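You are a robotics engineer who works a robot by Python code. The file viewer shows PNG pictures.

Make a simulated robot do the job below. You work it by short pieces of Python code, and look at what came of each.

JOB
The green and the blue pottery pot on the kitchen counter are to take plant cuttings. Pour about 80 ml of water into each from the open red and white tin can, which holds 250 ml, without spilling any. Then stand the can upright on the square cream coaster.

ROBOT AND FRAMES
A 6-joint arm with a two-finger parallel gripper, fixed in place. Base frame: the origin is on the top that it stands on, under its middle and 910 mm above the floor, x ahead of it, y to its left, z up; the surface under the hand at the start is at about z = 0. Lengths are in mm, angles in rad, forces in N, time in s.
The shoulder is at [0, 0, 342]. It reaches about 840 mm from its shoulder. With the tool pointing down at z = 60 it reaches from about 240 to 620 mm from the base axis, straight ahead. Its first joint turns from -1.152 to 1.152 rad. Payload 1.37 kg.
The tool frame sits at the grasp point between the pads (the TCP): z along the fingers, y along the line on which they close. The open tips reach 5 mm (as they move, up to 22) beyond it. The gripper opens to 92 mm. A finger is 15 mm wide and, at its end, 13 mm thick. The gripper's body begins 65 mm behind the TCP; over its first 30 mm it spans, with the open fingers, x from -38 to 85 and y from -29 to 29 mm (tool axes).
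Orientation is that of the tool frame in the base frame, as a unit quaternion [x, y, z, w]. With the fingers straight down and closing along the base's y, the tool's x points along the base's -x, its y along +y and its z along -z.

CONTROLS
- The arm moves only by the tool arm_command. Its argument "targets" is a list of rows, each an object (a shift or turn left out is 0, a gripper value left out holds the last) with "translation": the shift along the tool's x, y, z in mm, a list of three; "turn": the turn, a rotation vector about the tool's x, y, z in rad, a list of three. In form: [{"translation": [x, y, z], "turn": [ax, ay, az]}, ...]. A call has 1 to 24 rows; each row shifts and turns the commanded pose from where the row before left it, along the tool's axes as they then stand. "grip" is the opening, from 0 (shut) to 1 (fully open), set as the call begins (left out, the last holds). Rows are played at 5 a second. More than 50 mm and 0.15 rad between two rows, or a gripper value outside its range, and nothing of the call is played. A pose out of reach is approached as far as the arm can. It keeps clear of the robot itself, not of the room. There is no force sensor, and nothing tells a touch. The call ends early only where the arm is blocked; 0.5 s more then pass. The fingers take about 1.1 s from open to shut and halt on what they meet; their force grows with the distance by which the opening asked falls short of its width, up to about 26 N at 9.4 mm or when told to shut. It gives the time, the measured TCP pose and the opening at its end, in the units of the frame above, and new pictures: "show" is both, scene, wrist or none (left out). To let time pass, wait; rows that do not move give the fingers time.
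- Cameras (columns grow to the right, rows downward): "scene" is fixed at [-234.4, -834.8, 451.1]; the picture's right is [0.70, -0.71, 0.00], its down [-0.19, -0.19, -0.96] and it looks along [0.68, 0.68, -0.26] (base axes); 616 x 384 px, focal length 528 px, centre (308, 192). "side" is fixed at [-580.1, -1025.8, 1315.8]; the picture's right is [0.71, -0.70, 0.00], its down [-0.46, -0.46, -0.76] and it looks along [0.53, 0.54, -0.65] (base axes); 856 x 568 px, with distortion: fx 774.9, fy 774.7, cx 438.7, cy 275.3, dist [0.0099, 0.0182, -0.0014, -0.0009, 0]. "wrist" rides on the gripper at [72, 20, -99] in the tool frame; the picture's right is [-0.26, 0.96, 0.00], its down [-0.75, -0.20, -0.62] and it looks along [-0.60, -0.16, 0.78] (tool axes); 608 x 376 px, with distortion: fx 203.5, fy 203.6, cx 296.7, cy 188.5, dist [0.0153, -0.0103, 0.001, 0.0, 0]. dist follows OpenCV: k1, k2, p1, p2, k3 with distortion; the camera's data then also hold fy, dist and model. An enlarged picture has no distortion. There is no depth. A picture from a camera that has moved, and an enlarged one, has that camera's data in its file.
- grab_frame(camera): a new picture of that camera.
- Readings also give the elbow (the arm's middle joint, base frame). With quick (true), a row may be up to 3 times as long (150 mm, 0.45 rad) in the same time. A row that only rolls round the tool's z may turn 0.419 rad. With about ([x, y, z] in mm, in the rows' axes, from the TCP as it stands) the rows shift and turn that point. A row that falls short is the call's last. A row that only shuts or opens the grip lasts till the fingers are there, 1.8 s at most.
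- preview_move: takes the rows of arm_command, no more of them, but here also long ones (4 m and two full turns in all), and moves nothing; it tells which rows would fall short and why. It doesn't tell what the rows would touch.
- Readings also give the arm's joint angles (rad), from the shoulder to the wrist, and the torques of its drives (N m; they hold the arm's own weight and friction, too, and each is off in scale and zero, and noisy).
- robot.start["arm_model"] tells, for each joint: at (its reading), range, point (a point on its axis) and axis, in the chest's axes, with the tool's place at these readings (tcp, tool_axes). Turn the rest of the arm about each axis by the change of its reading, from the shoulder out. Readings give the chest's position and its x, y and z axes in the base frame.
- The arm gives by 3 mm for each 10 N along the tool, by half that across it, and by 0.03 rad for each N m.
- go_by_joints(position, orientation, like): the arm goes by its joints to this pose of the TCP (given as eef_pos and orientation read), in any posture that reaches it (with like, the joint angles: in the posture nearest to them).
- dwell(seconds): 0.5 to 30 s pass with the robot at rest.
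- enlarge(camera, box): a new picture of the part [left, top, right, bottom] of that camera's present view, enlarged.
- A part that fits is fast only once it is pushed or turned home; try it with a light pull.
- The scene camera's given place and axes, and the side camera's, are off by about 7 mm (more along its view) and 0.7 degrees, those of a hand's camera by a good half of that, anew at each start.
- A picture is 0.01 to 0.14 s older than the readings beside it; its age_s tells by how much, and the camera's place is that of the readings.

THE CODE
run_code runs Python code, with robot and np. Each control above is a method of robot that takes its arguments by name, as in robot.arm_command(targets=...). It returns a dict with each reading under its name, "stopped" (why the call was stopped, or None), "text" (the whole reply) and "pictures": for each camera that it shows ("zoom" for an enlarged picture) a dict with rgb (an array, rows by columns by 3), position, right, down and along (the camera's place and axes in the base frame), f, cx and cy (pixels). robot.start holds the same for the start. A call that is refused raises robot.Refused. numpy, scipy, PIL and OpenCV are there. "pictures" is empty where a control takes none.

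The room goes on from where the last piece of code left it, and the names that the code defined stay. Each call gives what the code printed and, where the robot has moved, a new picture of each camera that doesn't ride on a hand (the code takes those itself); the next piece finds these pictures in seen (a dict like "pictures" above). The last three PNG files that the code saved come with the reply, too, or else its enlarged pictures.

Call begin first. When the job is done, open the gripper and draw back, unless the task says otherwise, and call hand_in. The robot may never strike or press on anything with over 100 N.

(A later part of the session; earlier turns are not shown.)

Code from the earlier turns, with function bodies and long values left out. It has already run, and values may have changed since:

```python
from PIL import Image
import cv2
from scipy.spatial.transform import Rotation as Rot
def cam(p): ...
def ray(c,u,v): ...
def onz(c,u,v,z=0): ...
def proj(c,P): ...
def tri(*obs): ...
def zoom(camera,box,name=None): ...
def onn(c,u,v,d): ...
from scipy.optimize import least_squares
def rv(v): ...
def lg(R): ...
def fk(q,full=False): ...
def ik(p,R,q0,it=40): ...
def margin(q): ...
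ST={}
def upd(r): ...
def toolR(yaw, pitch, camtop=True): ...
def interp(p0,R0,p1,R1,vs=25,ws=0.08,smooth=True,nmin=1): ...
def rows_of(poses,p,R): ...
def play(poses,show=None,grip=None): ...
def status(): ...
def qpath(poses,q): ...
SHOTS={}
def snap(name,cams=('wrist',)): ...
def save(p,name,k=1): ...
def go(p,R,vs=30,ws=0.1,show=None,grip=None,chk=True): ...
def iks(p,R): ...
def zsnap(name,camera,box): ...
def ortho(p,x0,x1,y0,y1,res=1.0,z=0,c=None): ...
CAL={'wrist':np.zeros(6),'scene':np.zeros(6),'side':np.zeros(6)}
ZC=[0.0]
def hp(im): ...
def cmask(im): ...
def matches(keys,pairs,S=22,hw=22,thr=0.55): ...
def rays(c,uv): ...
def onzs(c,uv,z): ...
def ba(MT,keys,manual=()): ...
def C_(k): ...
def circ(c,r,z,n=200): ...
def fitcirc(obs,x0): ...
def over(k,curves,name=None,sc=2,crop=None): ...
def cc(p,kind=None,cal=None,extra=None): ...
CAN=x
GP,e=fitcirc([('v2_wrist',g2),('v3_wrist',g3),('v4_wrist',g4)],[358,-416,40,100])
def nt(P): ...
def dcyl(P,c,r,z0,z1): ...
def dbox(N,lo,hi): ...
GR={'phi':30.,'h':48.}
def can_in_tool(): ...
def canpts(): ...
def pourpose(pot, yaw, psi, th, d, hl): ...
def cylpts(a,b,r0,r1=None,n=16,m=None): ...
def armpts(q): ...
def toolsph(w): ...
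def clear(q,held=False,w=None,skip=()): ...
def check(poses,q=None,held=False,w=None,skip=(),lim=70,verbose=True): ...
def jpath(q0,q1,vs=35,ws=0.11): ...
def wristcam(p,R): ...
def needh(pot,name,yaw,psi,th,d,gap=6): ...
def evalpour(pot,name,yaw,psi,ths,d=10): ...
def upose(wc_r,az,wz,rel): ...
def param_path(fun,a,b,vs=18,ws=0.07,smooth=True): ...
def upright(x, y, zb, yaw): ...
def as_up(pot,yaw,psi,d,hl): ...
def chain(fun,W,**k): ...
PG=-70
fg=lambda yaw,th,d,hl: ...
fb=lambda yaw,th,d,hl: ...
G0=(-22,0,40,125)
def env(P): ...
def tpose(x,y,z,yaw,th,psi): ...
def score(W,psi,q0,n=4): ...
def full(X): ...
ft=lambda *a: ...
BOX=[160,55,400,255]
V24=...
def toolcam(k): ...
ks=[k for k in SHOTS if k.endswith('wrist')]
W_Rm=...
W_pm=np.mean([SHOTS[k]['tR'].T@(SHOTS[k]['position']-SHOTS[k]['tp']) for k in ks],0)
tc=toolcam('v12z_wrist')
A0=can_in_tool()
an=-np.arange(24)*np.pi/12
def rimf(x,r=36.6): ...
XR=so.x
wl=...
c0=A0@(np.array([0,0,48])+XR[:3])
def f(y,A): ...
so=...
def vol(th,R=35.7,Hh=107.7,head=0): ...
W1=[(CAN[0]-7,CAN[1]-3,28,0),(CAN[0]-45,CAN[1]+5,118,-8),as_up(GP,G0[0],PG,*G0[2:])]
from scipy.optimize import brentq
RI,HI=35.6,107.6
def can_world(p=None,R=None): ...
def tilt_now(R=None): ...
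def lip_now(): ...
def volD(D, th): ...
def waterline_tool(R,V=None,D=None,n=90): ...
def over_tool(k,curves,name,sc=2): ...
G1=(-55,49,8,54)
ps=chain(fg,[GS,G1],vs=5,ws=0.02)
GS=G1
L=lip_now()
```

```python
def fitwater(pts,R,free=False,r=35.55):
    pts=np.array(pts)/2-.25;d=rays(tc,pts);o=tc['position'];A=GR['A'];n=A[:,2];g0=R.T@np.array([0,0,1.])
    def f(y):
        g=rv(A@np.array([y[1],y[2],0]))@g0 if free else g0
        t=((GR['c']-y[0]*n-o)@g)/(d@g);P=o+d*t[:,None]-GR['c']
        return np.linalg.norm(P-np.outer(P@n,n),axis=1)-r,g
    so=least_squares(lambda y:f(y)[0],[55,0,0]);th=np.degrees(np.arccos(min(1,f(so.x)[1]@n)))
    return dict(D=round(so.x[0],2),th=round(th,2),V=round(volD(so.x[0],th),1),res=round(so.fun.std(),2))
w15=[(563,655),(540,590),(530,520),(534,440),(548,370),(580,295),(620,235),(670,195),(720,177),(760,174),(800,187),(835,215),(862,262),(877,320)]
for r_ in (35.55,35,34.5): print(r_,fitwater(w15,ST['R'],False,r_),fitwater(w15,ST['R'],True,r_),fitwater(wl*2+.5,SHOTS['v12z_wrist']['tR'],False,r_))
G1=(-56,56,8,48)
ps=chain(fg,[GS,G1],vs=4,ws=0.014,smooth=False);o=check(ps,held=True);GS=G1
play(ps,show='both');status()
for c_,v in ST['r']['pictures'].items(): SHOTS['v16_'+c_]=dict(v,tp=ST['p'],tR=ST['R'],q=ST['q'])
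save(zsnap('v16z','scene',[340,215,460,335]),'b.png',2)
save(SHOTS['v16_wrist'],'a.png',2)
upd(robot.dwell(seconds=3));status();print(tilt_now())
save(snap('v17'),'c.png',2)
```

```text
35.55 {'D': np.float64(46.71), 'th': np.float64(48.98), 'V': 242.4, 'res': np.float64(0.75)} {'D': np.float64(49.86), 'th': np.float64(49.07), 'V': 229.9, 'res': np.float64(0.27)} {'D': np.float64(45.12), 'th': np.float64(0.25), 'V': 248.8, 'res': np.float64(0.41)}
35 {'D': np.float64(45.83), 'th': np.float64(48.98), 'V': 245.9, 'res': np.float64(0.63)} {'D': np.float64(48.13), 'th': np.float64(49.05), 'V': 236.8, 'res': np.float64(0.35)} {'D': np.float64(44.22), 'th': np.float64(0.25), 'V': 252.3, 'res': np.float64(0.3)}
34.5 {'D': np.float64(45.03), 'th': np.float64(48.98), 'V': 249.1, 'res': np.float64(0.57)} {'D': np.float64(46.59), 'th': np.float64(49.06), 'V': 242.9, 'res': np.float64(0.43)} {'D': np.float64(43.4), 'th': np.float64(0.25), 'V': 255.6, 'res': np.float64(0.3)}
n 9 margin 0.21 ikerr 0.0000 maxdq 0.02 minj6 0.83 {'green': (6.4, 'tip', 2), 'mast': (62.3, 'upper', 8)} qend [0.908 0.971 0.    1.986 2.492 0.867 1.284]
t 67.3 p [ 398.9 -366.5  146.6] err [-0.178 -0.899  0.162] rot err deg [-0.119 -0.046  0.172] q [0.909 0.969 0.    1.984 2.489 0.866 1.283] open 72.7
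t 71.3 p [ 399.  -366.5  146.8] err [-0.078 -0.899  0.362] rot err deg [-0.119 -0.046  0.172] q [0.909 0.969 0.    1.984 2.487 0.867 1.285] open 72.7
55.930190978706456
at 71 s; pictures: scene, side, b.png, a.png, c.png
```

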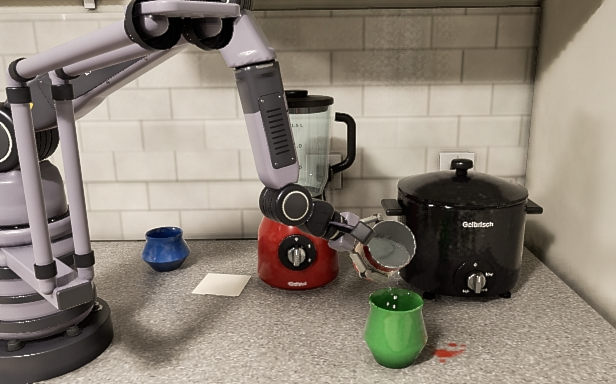

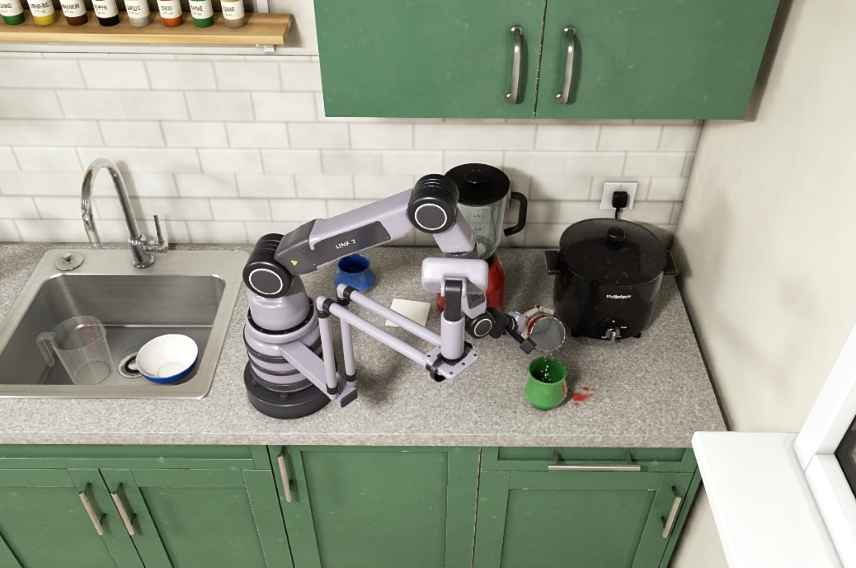

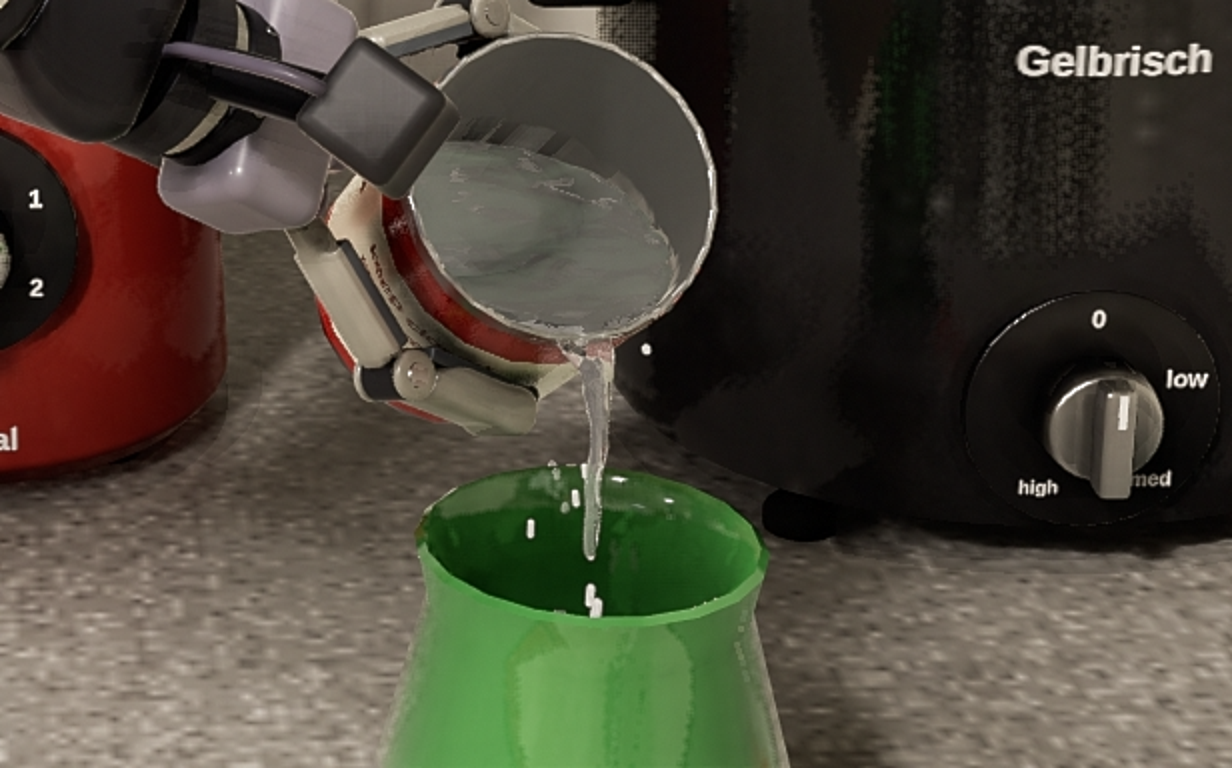

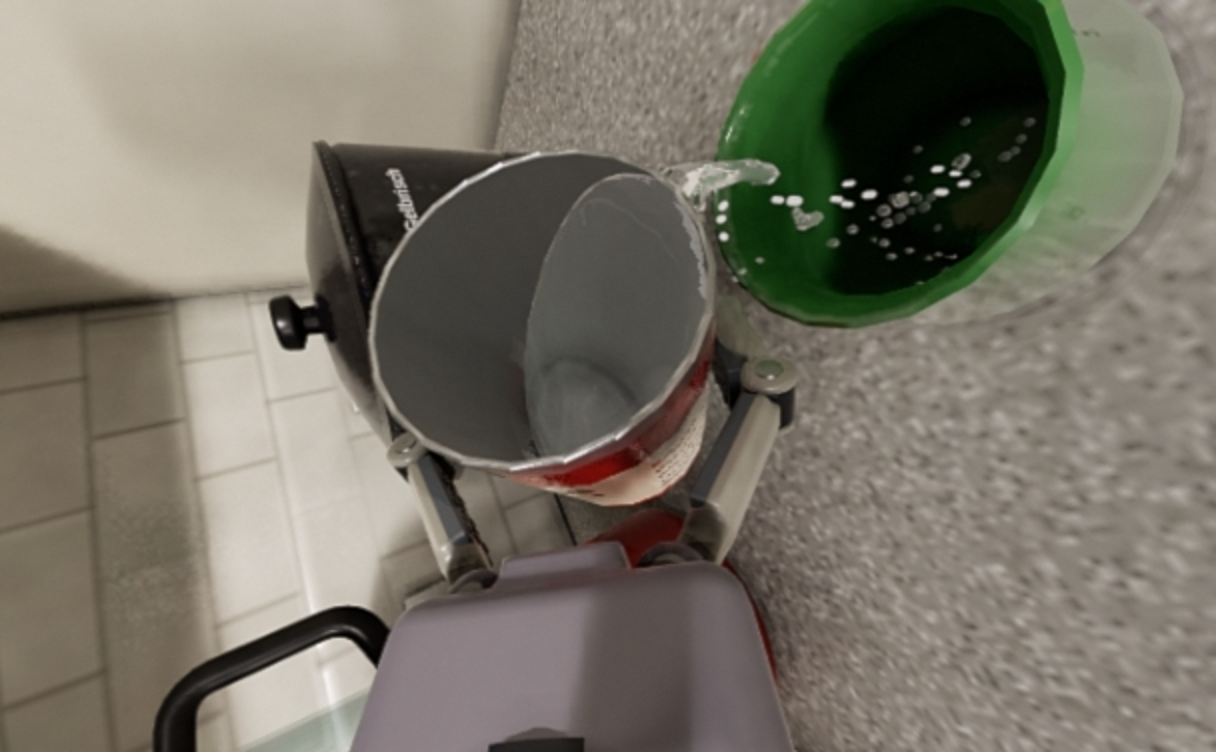

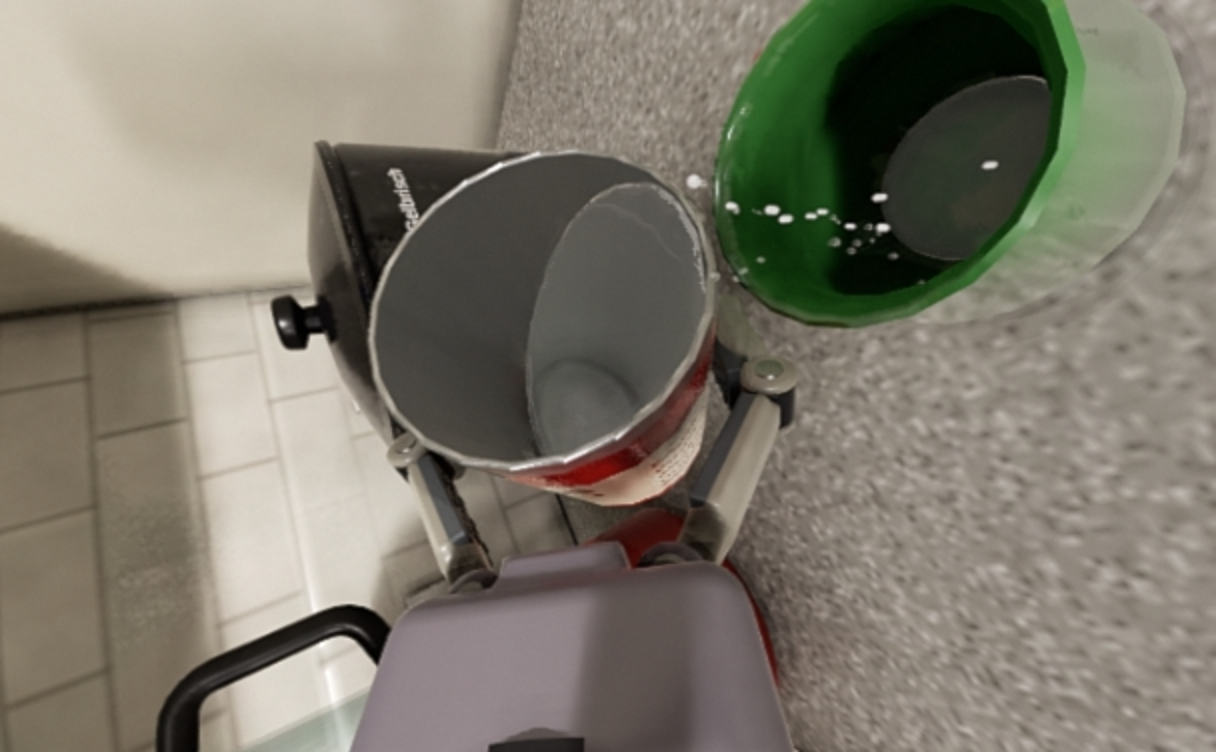

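```python
G1=(-57,61,4,43)
ps=chain(fg,[GS,G1],vs=4,ws=0.014,smooth=False);o=check(ps,held=True);GS=G1
play(ps,show='both');status()
for c_,v in ST['r']['pictures'].items(): SHOTS['v18_'+c_]=dict(v,tp=ST['p'],tR=ST['R'],q=ST['q'])
save(SHOTS['v18_wrist'],'a.png',2)
upd(robot.dwell(seconds=3));print(tilt_now());zsnap('v19z','wrist',BOX)
G1=(-55,50,4,56)
ps=chain(fg,[GS,G1],vs=5,ws=0.03,smooth=False);GS=G1
play(ps);upd(robot.dwell(seconds=1.5));status()
save(snap('v20'),'b.png',2)
ps=chain(fg,[GS,(-52,42,14,68),G0],vs=9,ws=0.04);o=check(ps,held=True);GS=G0
play(ps);upd(robot.dwell(seconds=2));status();print(tilt_now())
zsnap('v21z','wrist',BOX);over_tool('v21z_wrist',[waterline_tool(ST['R'],170,n=60),rimf(XR)],'c.png')
```

```text
n 7 margin 0.18 ikerr 0.0000 maxdq 0.02 minj6 0.87 {'green': (4.7, 'tip', 6), 'mast': (57.6, 'upper', 6)} qend [0.933 0.985 0.    1.969 2.433 0.899 1.39 ]
t 75.8 p [ 397.7 -369.6  146.2] err [ 0.379  0.298 -0.434] rot err deg [0.062 0.009 0.059] q [0.932 0.983 0.    1.97  2.433 0.897 1.391] open 72.7
60.89402138702201
t 82.6 p [ 394.1 -368.1  149.4] err [-1.721  0.092  1.225] rot err deg [-0.204 -0.05  -0.019] q [0.901 0.949 0.    2.    2.545 0.831 1.159] open 72.7
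n 40 margin 0.18 ikerr 0.0000 maxdq 0.04 minj6 0.80 {'green': (9.5, 'tip', 0), 'mast': (56.5, 'upper', 39)} qend [0.939 0.879 0.    2.182 2.56  0.983 0.049]
t 93.3 p [ 362.1 -345.3  173.8] err [ 0.222 -0.778  1.288] rot err deg [0.198 0.025 0.211] q [0.942 0.878 0.    2.18  2.552 0.977 0.056] open 72.7
0.19966141142042793
at 93 s; pictures: scene, side, a.png, b.png, c.png
```

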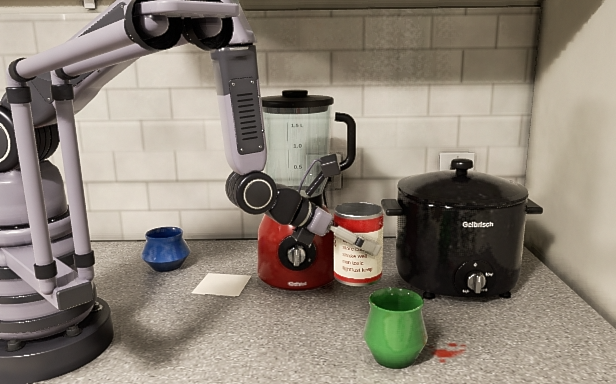

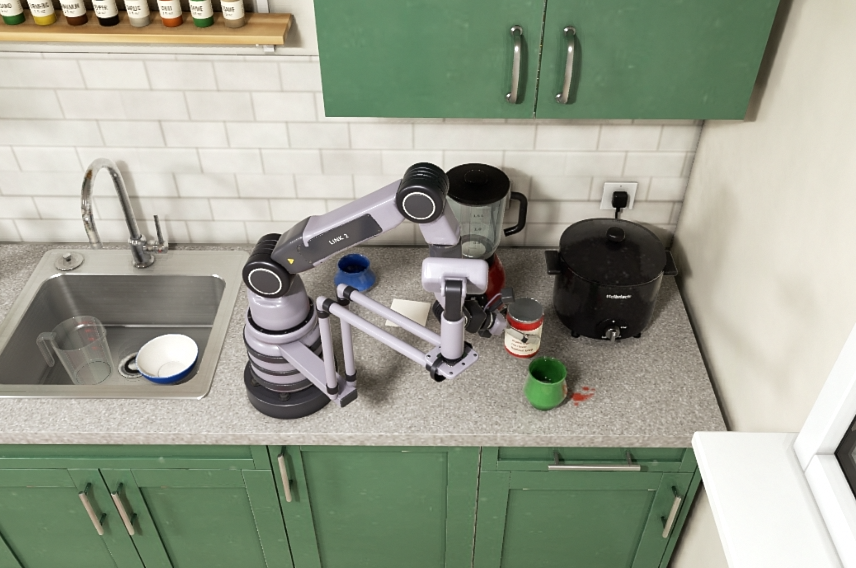

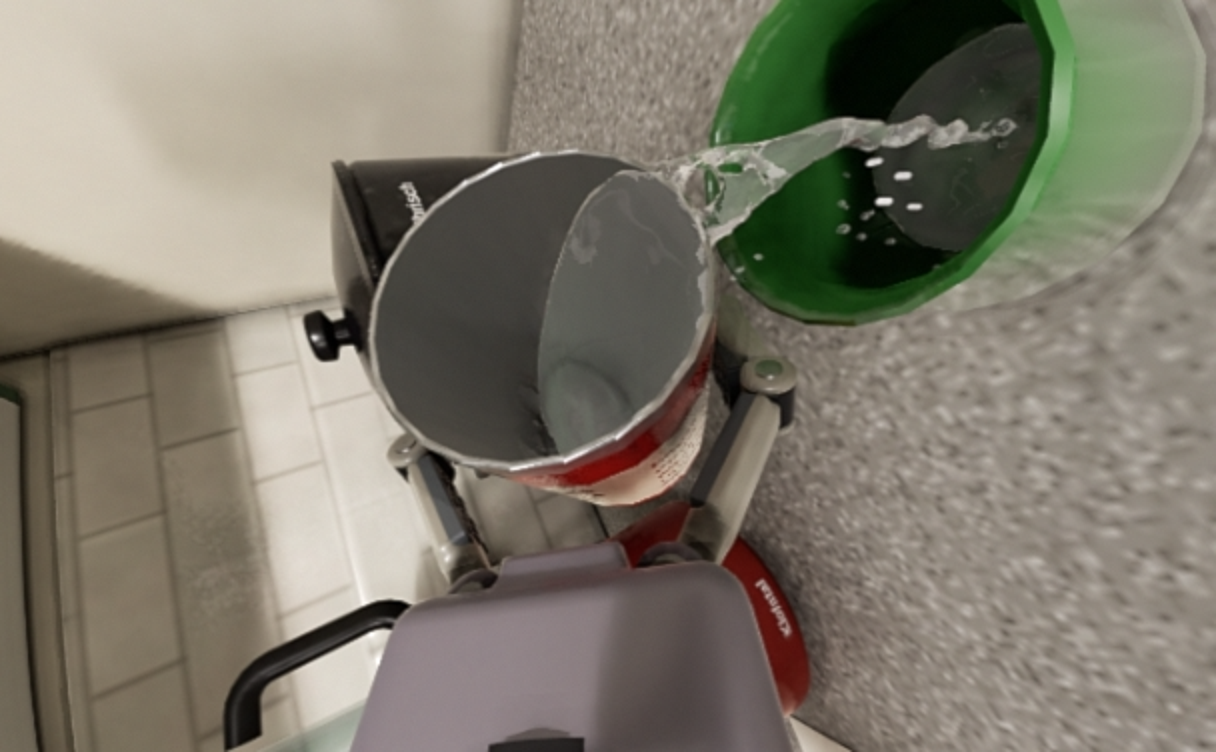

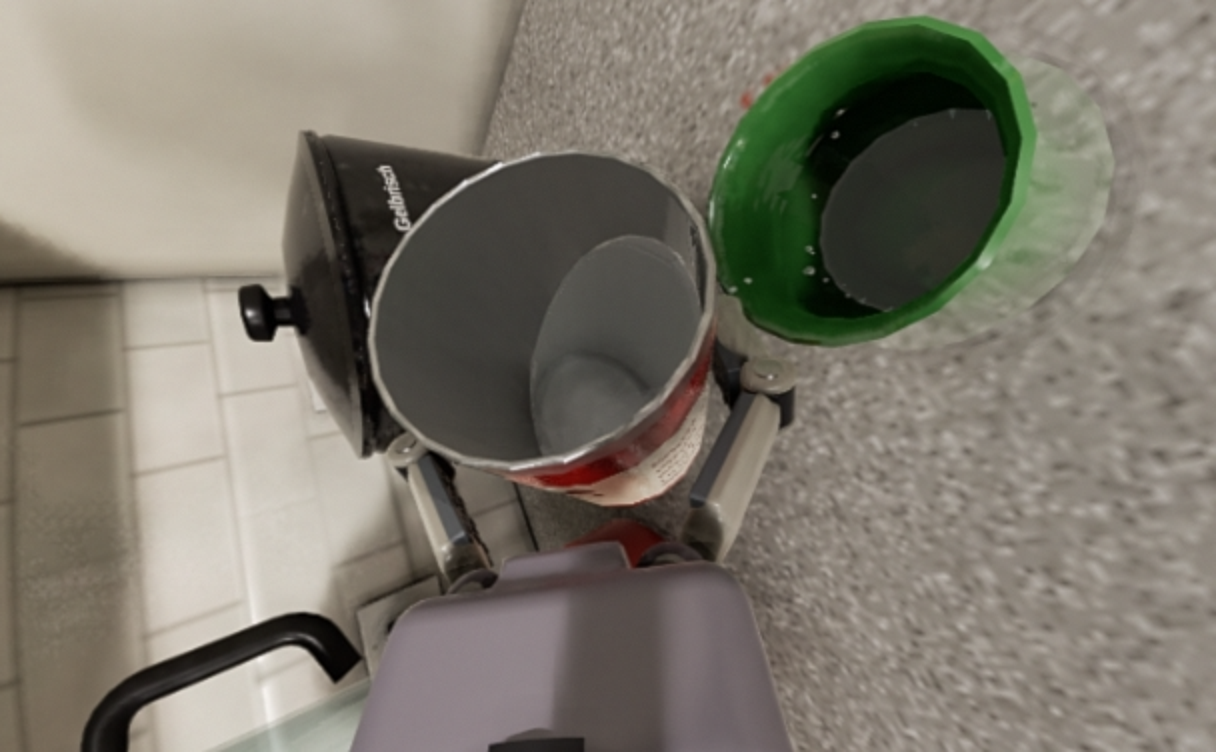

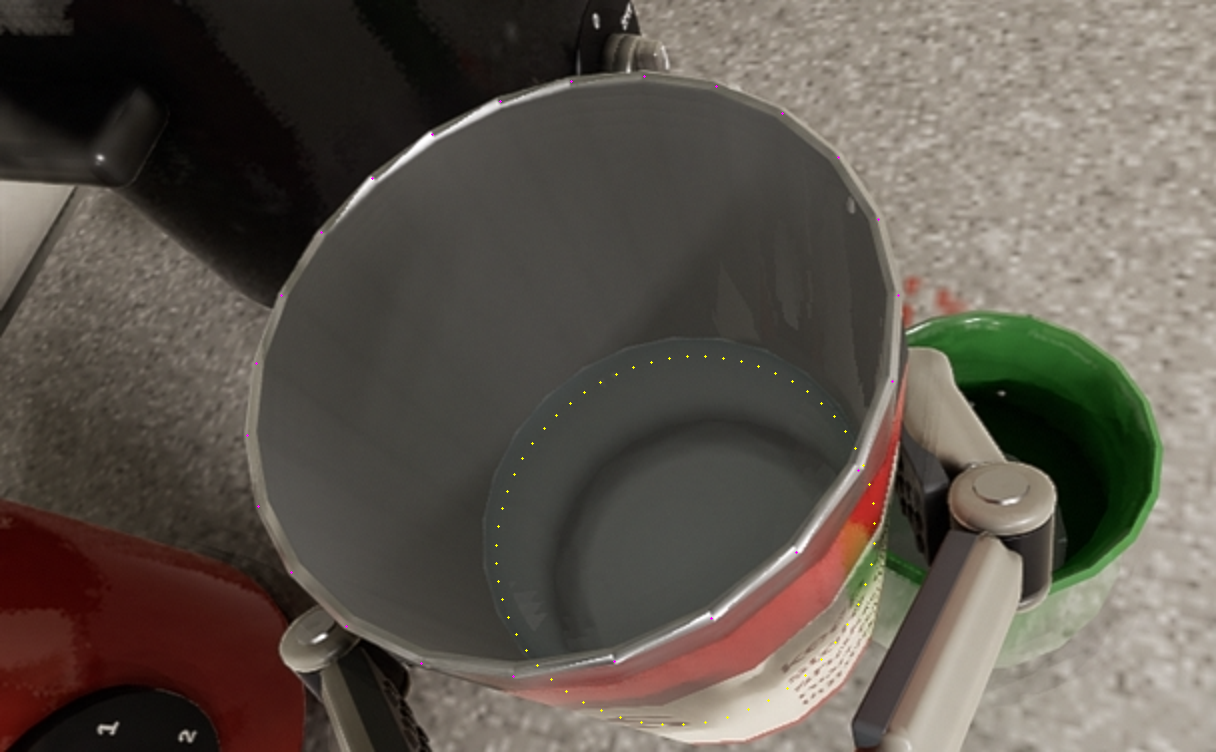

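```python
from scipy.ndimage import map_coordinates
def level(k,lo=35,hi=100,plot=False):
    im=SHOTS[k]['rgb'].astype(float);c=toolcam(k);R=SHOTS[k]['tR']
    ch=cv2.GaussianBlur((im[...,2]+im[...,1])/2-im[...,0],(0,0),0.7)
    rim=proj(c,rimf(XR,35.0)).astype(np.float32)
    Ds=np.arange(lo,hi,0.1);prof=[]
    for D in Ds:
        uv=proj(c,waterline_tool(R,D=D,n=360))
        ok=np.array([cv2.pointPolygonTest(rim,(float(u),float(v)),True)>4 for u,v in uv])
        prof.append(map_coordinates(ch,[uv[ok,1],uv[ok,0]],order=1).mean())
    prof=np.array(prof);g=np.convolve(prof,np.r_[np.ones(12),0,-np.ones(12)]/12,'same');g[:15]=0;g[-15:]=0
    i=g.argmax();return Ds[i],g[i]
for k in ('v10z_wrist','v11z_wrist','v12z_wrist','v21z_wrist'): print(k,level(k))
w21=[(484,545),(490,490),(505,447),(535,405),(580,370),(630,346),(685,337),(740,342),(790,360),(830,388),(855,415),(490,590),(505,630),(522,660)]
for r_ in (35.55,35): print(fitwater(w21,ST['R'],False,r_),fitwater(wl*2+.5,SHOTS['v12z_wrist']['tR'],False,r_))
save(SHOTS['v19z_wrist'],'a.png',2)
save(zsnap('v21z','side',[490,340,620,425]),'b.png')
```

```text
v10z_wrist (np.float64(44.70000000000014), np.float64(3.323048552682855))
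v11z_wrist (np.float64(45.300000000000146), np.float64(3.9916711333493256))
v12z_wrist (np.float64(45.300000000000146), np.float64(4.0209853250691525))
v21z_wrist (np.float64(58.70000000000034), np.float64(2.231973344286391))
{'D': np.float64(57.67), 'th': np.float64(0.2), 'V': 198.8, 'res': np.float64(0.59)} {'D': np.float64(45.12), 'th': np.float64(0.25), 'V': 248.8, 'res': np.float64(0.41)}
{'D': np.float64(56.69), 'th': np.float64(0.2), 'V': 202.7, 'res': np.float64(0.66)} {'D': np.float64(44.22), 'th': np.float64(0.25), 'V': 252.3, 'res': np.float64(0.3)}
at 93 s; pictures: a.png, b.png
```

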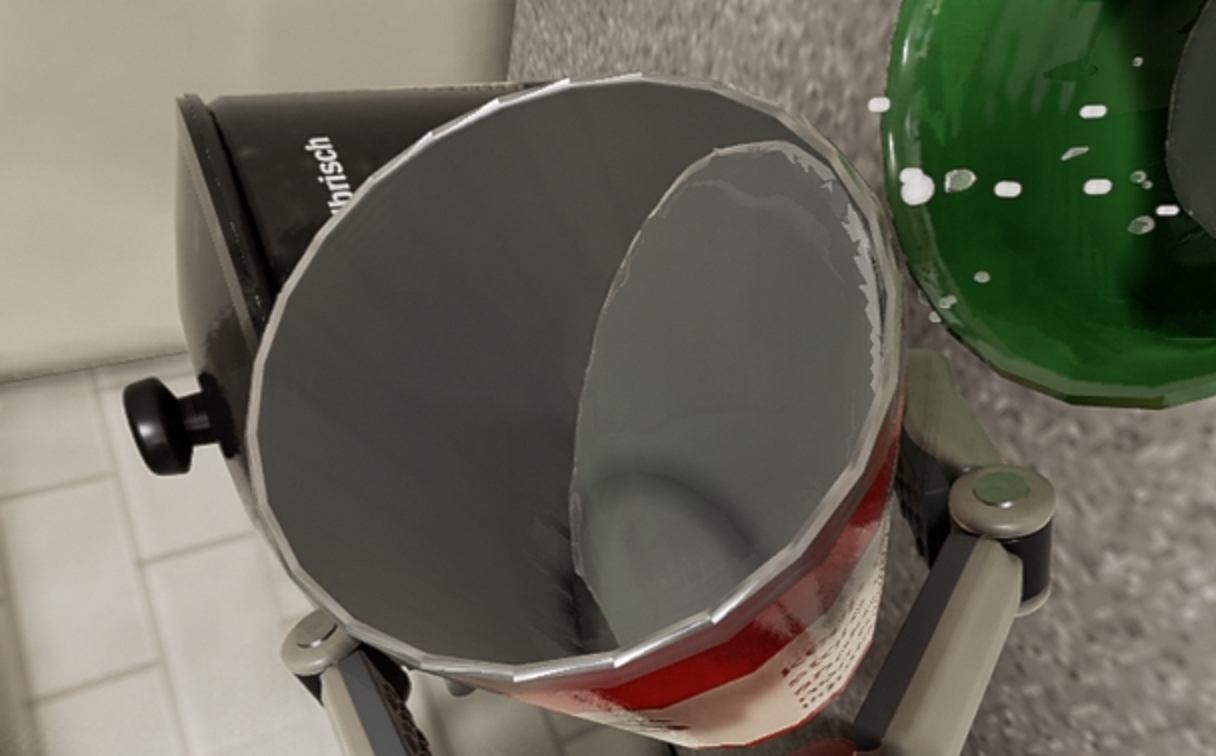

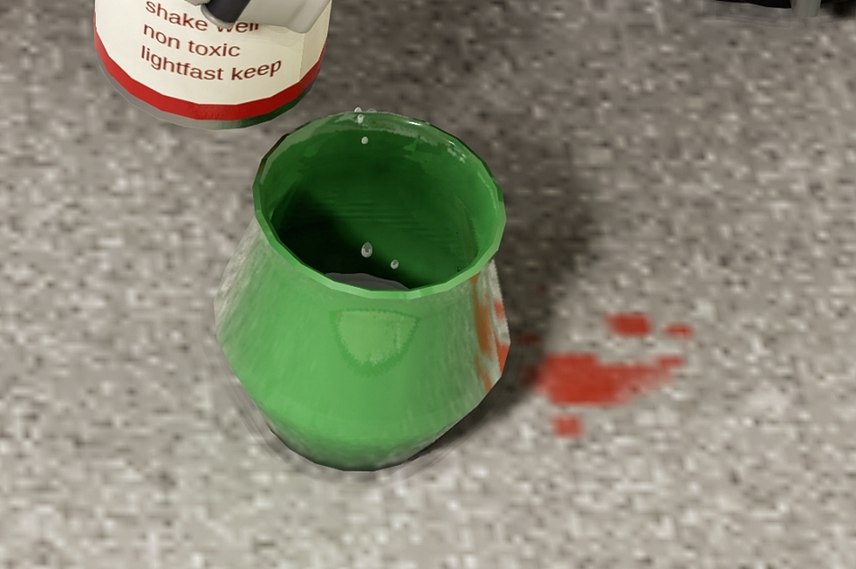

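```python
def potwater(k,pts,pot):
    so=least_squares(lambda y: np.linalg.norm(onzs(C_(k),np.array(pts)/2-.25,y[1])[:,:2]-pot[:2],axis=1)-y[0],[35,25]);return so.x,so.fun.std()
print(potwater('v20_wrist',[(822,230),(830,190),(860,150),(910,122),(960,110),(826,262),(850,297),(880,310)],GP))
print(potwater('v17_wrist',[(883,200),(890,160),(915,125),(960,92),(1015,76),(895,237),(925,257),(955,260)],GP))
# outer profile of the pot from its silhouette in the scene view
c=C_('v9z_scene')
o=c['position'];ax=np.array([GP[0],GP[1],0])
for u,v in [(288,482),(296,515),(268,620),(272,650),(330,730),(511,490),(505,530),(526,640),(520,668),(470,735)]:
    d=rays(c,[(u/2-.25,v/2-.25)])[0];t=((ax-o)[:2]@d[:2])/(d[:2]@d[:2]);P=o+t*d;print((u,v),round(np.linalg.norm(P[:2]-ax[:2]),1),round(P[2],1))
print('bottom front',np.linalg.norm(onz(c,400/2,762/2,ZC[0])[:2]-GP[:2]))
V1=250-13.4*3.98
hd=brentq(lambda h:vol(60.9,head=h)-V1,0,6);print(V1,hd,[round(brentq(lambda t:vol(t,head=hd)-V,50,85),2) for V in (172,170,95,90)])
```

```text
(array([35.209, 23.839]), np.float64(1.2004118067781893))
(array([30.099,  1.114]), np.float64(0.32860917535119183))
(288, 482) 39.4 94.7
(296, 515) 36.3 81.4
(268, 620) 46.0 37.9
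(272, 650) 44.3 25.3
(330, 730) 21.9 -7.9
(511, 490) 40.8 97.5
(505, 530) 39.4 81.3
(526, 640) 48.8 38.1
(520, 668) 47.1 26.3
(470, 735) 30.1 -4.6
bottom front 29.62804197824338
196.668 2.5109045331159647 [63.77, 64.01, 73.42, 74.11]
at 93 s; pictures: none, as the robot has not moved
```

```python
def seq(fun,W,**k):
    ps=chain(fun,W,**k);o=check(ps,held=True,lim=40)
    assert o['mg']>0.04 and o['minc']>3 and o['me']<1e-3
    return play(ps)
def keep(n):
    for c_,v in ST['r']['pictures'].items(): SHOTS[n+'_'+c_]=dict(v,tp=ST['p'],tR=ST['R'],q=ST['q'])
seq(fg,[G0,(-52,42,14,68),(-56,56,4,49)],vs=9,ws=0.04)
ps=chain(fg,[(-56,56,4,49),(-57,63.8,4,42)],vs=4,ws=0.014,smooth=False);o=check(ps,held=True)
play(ps,show='both');keep('v22');status();save(SHOTS['v22_wrist'],'a.png',2)
upd(robot.dwell(seconds=3));print(tilt_now());zsnap('v23z','wrist',BOX)
seq(fg,[(-57,63.8,4,42),(-55,51,4,56)],vs=5,ws=0.03,smooth=False)
upd(robot.dwell(seconds=1.5));save(snap('v24'),'b.png',2)
seq(fg,[(-55,51,4,56),(-52,42,14,68),G0],vs=9,ws=0.04)
upd(robot.dwell(seconds=2));status()
zsnap('v25z','wrist',BOX);over_tool('v25z_wrist',[waterline_tool(ST['R'],D=45.3+80/3.98,n=60),rimf(XR)],'c.png')
D,g=level('v25z_wrist');print(D,g,(D-45.3)*3.98)
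```

```text
n 44 margin 0.18 ikerr 0.0000 maxdq 0.05 minj6 0.80 {'green': (6.2, 'tip', 43)} qend [0.917 0.969 0.    1.982 2.479 0.864 1.29 ]
n 10 margin 0.17 ikerr 0.0000 maxdq 0.02 minj6 0.87 {'green': (6.0, 'tip', 2), 'mast': (55.3, 'upper', 9)} qend [0.945 0.989 0.    1.962 2.393 0.918 1.45 ]
t 105.4 p [ 396.6 -371.   149. ] err [-0.434 -0.72   0.481] rot err deg [ 0.193  0.159 -0.143] q [0.946 0.986 0.    1.962 2.388 0.913 1.456] open 72.7
63.85819232855766
n 8 margin 0.18 ikerr 0.0000 maxdq 0.04 minj6 0.83 {'green': (6.4, 'tip', 0)} qend [0.902 0.952 0.    1.996 2.53  0.832 1.186]
n 40 margin 0.18 ikerr 0.0000 maxdq 0.05 minj6 0.80 {'green': (9.7, 'can', 31)} qend [0.939 0.879 0.    2.182 2.56  0.983 0.049]
t 122.8 p [ 361.6 -344.9  174.3] err [-0.278 -0.378  1.788] rot err deg [ 0.24  -0.143 -0.145] q [0.941 0.876 0.    2.182 2.559 0.981 0.058] open 72.7
64.30000000000041 1.9902347855200841 75.62000000000164
at 123 s; pictures: scene, side, a.png, b.png, c.png
```

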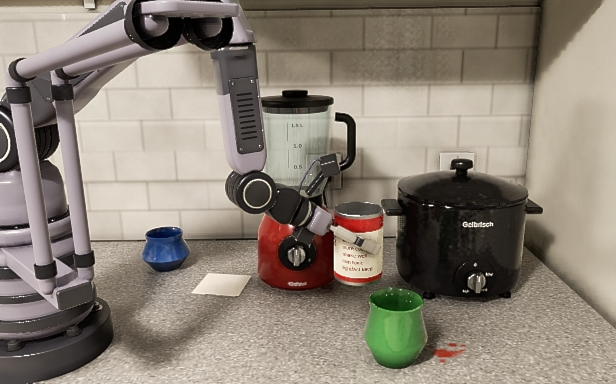

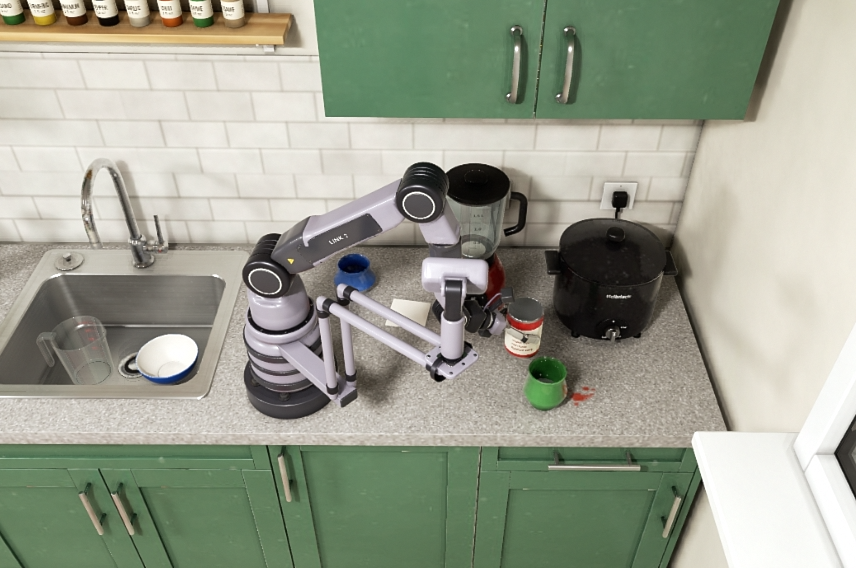

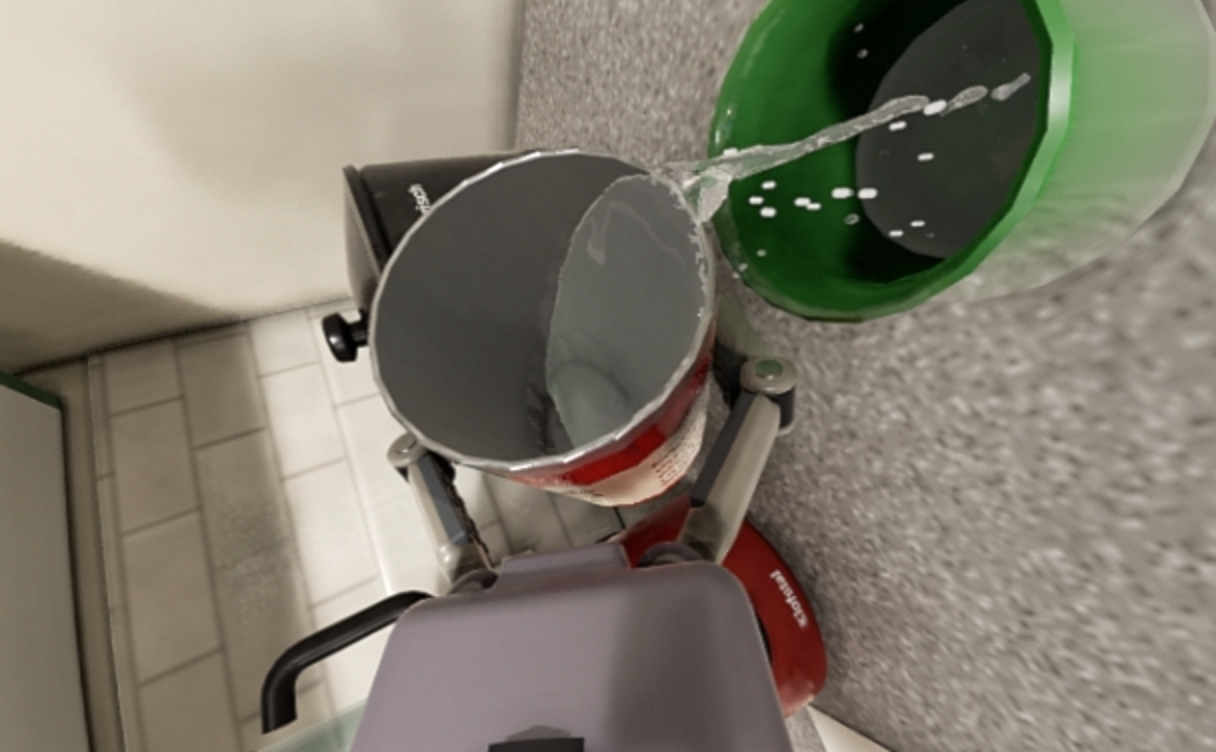

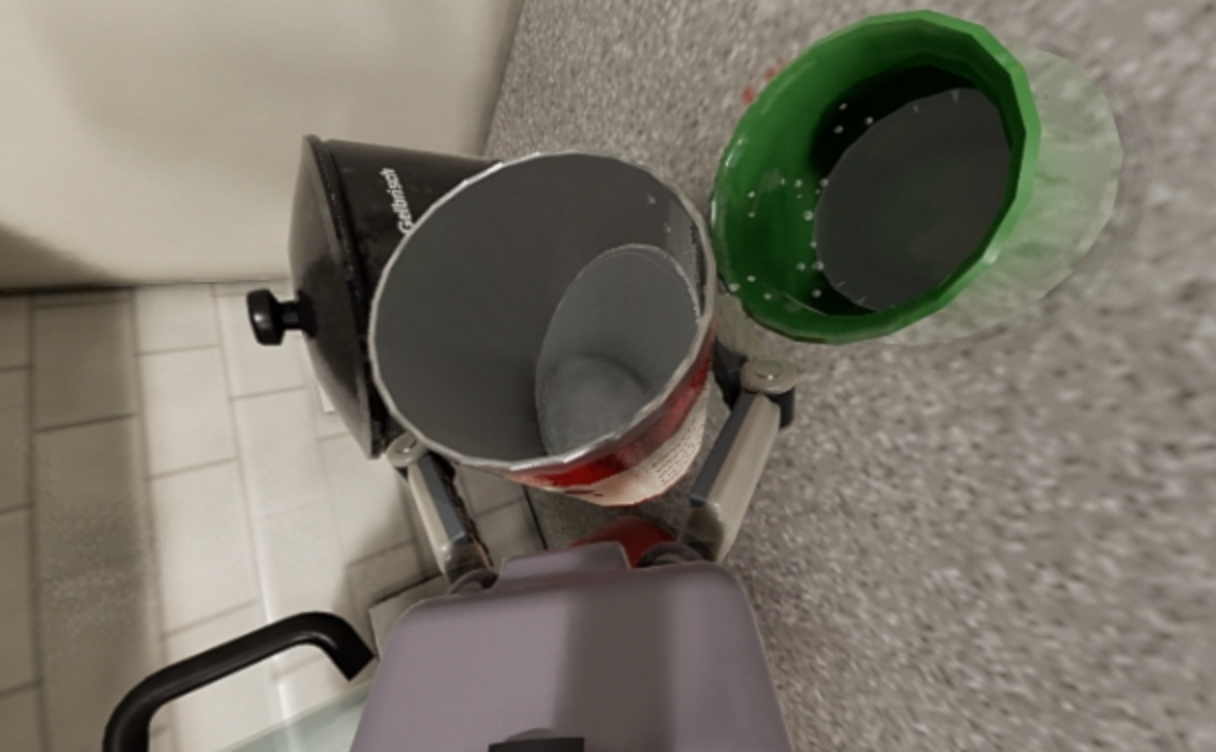

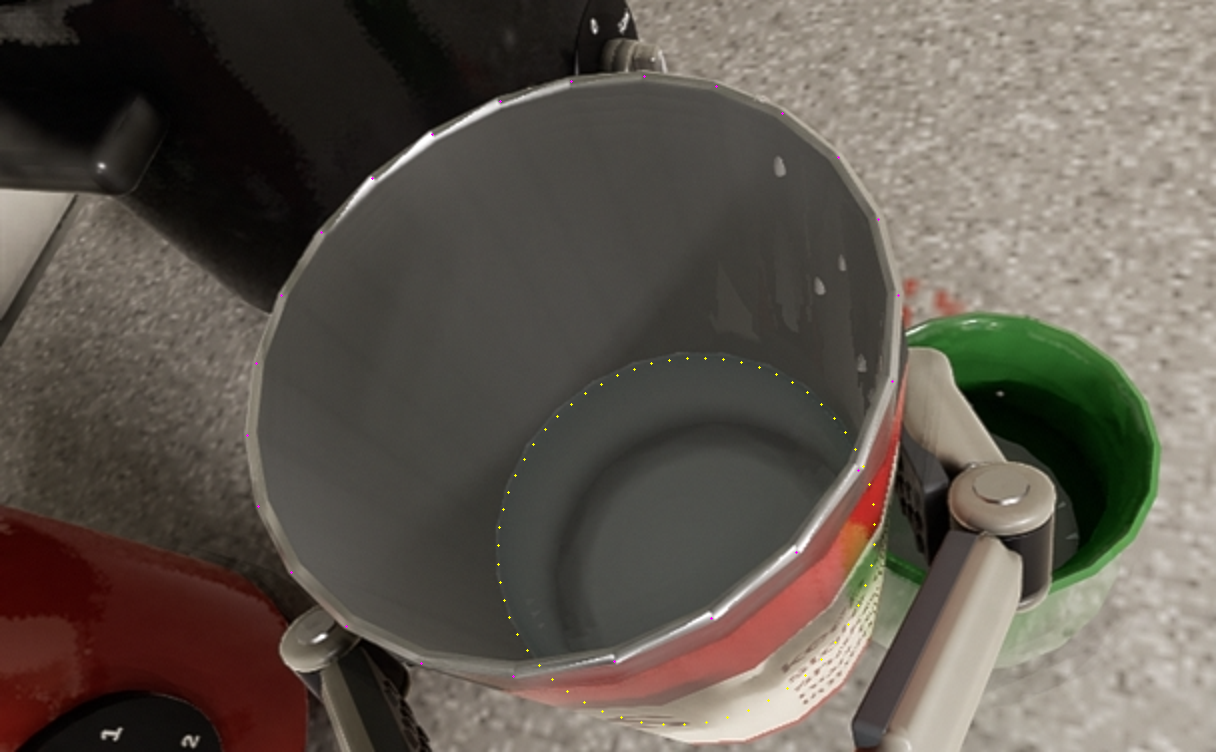

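```python
def edgepts(k,D):
    im=SHOTS[k]['rgb'].astype(float);c=toolcam(k);R=SHOTS[k]['tR']
    f3=cv2.GaussianBlur(im,(0,0),0.6);ch=(f3[...,2]+f3[...,1])/2-f3[...,0];lum=f3.mean(2)
    rim=proj(c,rimf(XR,35.0)).astype(np.float32)
    uv=proj(c,waterline_tool(R,D=D,n=720));tg=np.roll(uv,-1,0)-np.roll(uv,1,0);tg/=np.linalg.norm(tg,axis=1)[:,None]
    nr=np.stack([tg[:,1],-tg[:,0]],1);nr*=np.sign(((uv-uv.mean(0))*nr).sum(1))[:,None]
    ok=np.array([cv2.pointPolygonTest(rim,(float(u),float(v)),True)>7 for u,v in uv])
    ss=np.arange(-7,7.01,.2);out=[]
    for i in range(0,720,12):
        I=np.arange(i-10,i+11)%720
        if not ok[I].all(): continue
        P=uv[I][:,None]+nr[I][:,None]*ss[None,:,None]
        a=map_coordinates(ch,[P[...,1],P[...,0]],order=1).mean(0)
        g=np.convolve(a,np.r_[-np.ones(8),0,np.ones(8)]/8,'same');g[:9]=0;g[-9:]=0
        j=g.argmax();out.append(uv[i]+nr[i]*ss[j])
    return np.array(out)
def fitfree(k,pts,r,freec=True):
    c=toolcam(k);d=rays(c,pts);o=c['position'];A=GR['A'];n=A[:,2];g=SHOTS[k]['tR'].T@np.array([0,0,1.])
    def f(y):
        cen=GR['c']-y[0]*n+(A@np.array([y[1],y[2],0]) if freec else 0)
        t=((cen-o)@g)/(d@g);return np.linalg.norm(o+d*t[:,None]-cen,axis=1)-r
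    so=least_squares(f,[55,0,0],loss='soft_l1',f_scale=.2);return so.x,round(so.fun.std(),2),len(pts)
for k,D in (('v11z_wrist',45.3),('v12z_wrist',45.3),('v21z_wrist',58.7),('v25z_wrist',64.3)):
    e=edgepts(k,D);print(k,fitfree(k,e,35.55),fitfree(k,e,35.55,False))
print(potwater('v24_wrist',[(815,235),(822,190),(852,145),(900,108),(955,89),(820,265),(845,297),(875,311)],GP))
im=np.array(Image.fromarray(SHOTS['v25z_wrist']['rgb']).resize((1216,752),Image.BICUBIC)).astype(float)
im=np.clip((im-45)*4,0,255).astype(np.uint8)
for u,v in (e+.5)*2-.5: cv2.circle(im,(int(round(u)),int(round(v))),1,(255,255,0),-1)
save(im,'a.png')
```

```text
v11z_wrist (array([45.709,  0.386,  0.009]), np.float64(0.07), 32) (array([45.315,  0.   ,  0.   ]), np.float64(0.14), 32)
v12z_wrist (array([45.436,  0.205, -0.135]), np.float64(0.06), 32) (array([45.274,  0.   ,  0.   ]), np.float64(0.16), 32)
v21z_wrist (array([59.008,  0.372,  0.023]), np.float64(0.07), 31) (array([58.576,  0.   ,  0.   ]), np.float64(0.13), 31)
v25z_wrist (array([64.838,  0.492,  0.046]), np.float64(0.09), 29) (array([64.235,  0.   ,  0.   ]), np.float64(0.15), 29)
(array([38.868, 24.622]), np.float64(0.26523850937965116))
at 123 s; pictures: a.png
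```

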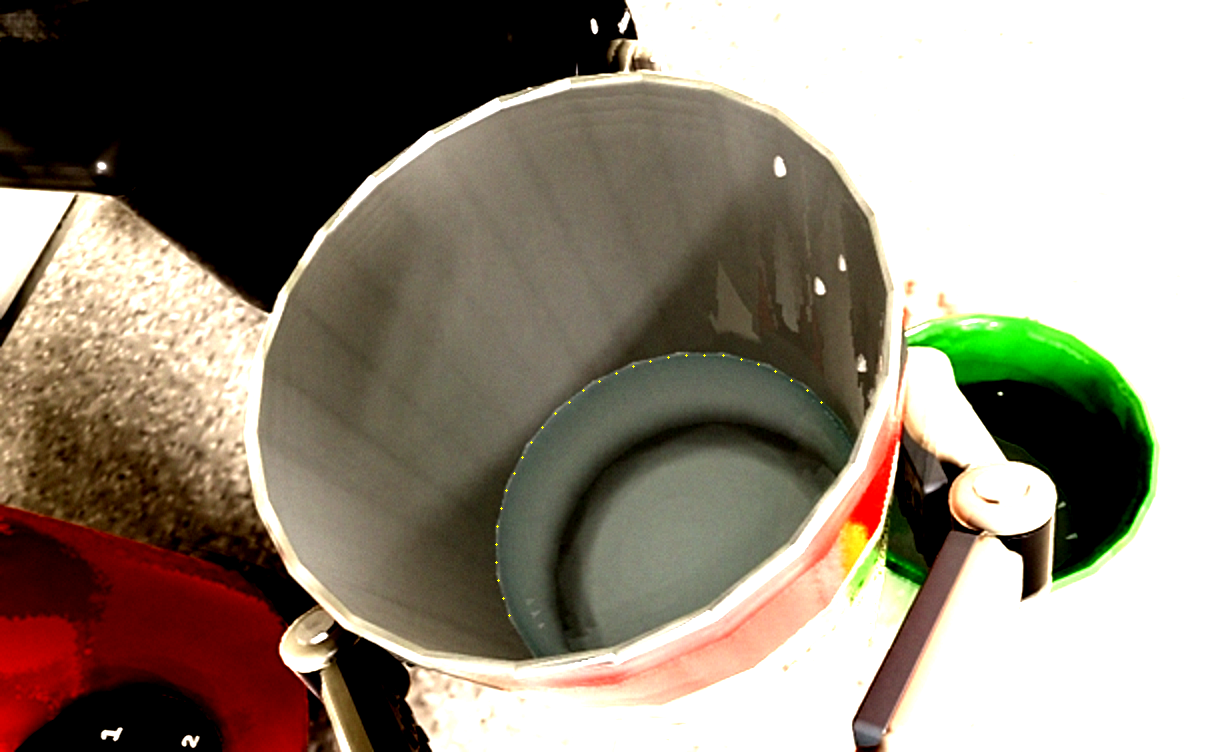

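```python
seq(fg,[G0,(-52,42,14,68),(-56,58,3,48)],vs=9,ws=0.04)
seq(fg,[(-56,58,3,48),(-57,64.3,2,41)],vs=4,ws=0.014,smooth=False)
upd(robot.dwell(seconds=1));save(snap('v26'),'a.png',2)
upd(robot.dwell(seconds=1.5));print(tilt_now())
seq(fg,[(-57,64.3,2,41),(-55,52,3,56)],vs=5,ws=0.03,smooth=False)
upd(robot.dwell(seconds=1.5));save(snap('v27'),'b.png',2)
seq(fg,[(-55,52,3,56),(-52,42,14,68),G0],vs=9,ws=0.04)
upd(robot.dwell(seconds=2));status()
zsnap('v28z','wrist',BOX)
def poured(k):
    D,g=level(k,40,105);e=edgepts(k,D);a=fitfree(k,e,35.55);b=fitfree(k,e,35.55,False)
    print(k,'D',round(D,2),round(g,2),a,b,'out of can ml',round((b[0][0]-45.3)*3.99,1),round((a[0][0]-45.55)*3.99,1));return D
Dg=poured('v28z_wrist')
save(zsnap('v28z','scene',[330,260,480,380]),'c.png',2)
```

```text
n 45 margin 0.18 ikerr 0.0000 maxdq 0.05 minj6 0.80 {'green': (6.6, 'tip', 44)} qend [0.929 0.972 0.    1.976 2.444 0.875 1.337]
n 8 margin 0.16 ikerr 0.0000 maxdq 0.02 minj6 0.88 {'green': (4.9, 'tip', 7)} qend [0.952 0.993 0.    1.958 2.38  0.922 1.462]
64.36265627489341
n 8 margin 0.17 ikerr 0.0000 maxdq 0.03 minj6 0.84 {'green': (5.4, 'tip', 0)} qend [0.909 0.952 0.    1.993 2.509 0.836 1.212]
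n 41 margin 0.18 ikerr 0.0000 maxdq 0.05 minj6 0.80 {'green': (9.7, 'can', 32)} qend [0.939 0.879 0.    2.182 2.56  0.983 0.049]
t 151.7 p [ 360.2 -345.5  173.8] err [-1.678 -0.978  1.288] rot err deg [ 0.184 -0.132 -0.048] q [0.942 0.876 0.    2.182 2.553 0.981 0.056] open 72.7
v28z_wrist D 65.7 2.02 (array([65.853,  0.198, -0.065]), np.float64(0.11), 29) (array([65.648,  0.   ,  0.   ]), np.float64(0.15), 29) out of can ml 81.2 81.0
at 152 s; pictures: scene, side, a.png, b.png, c.png
```

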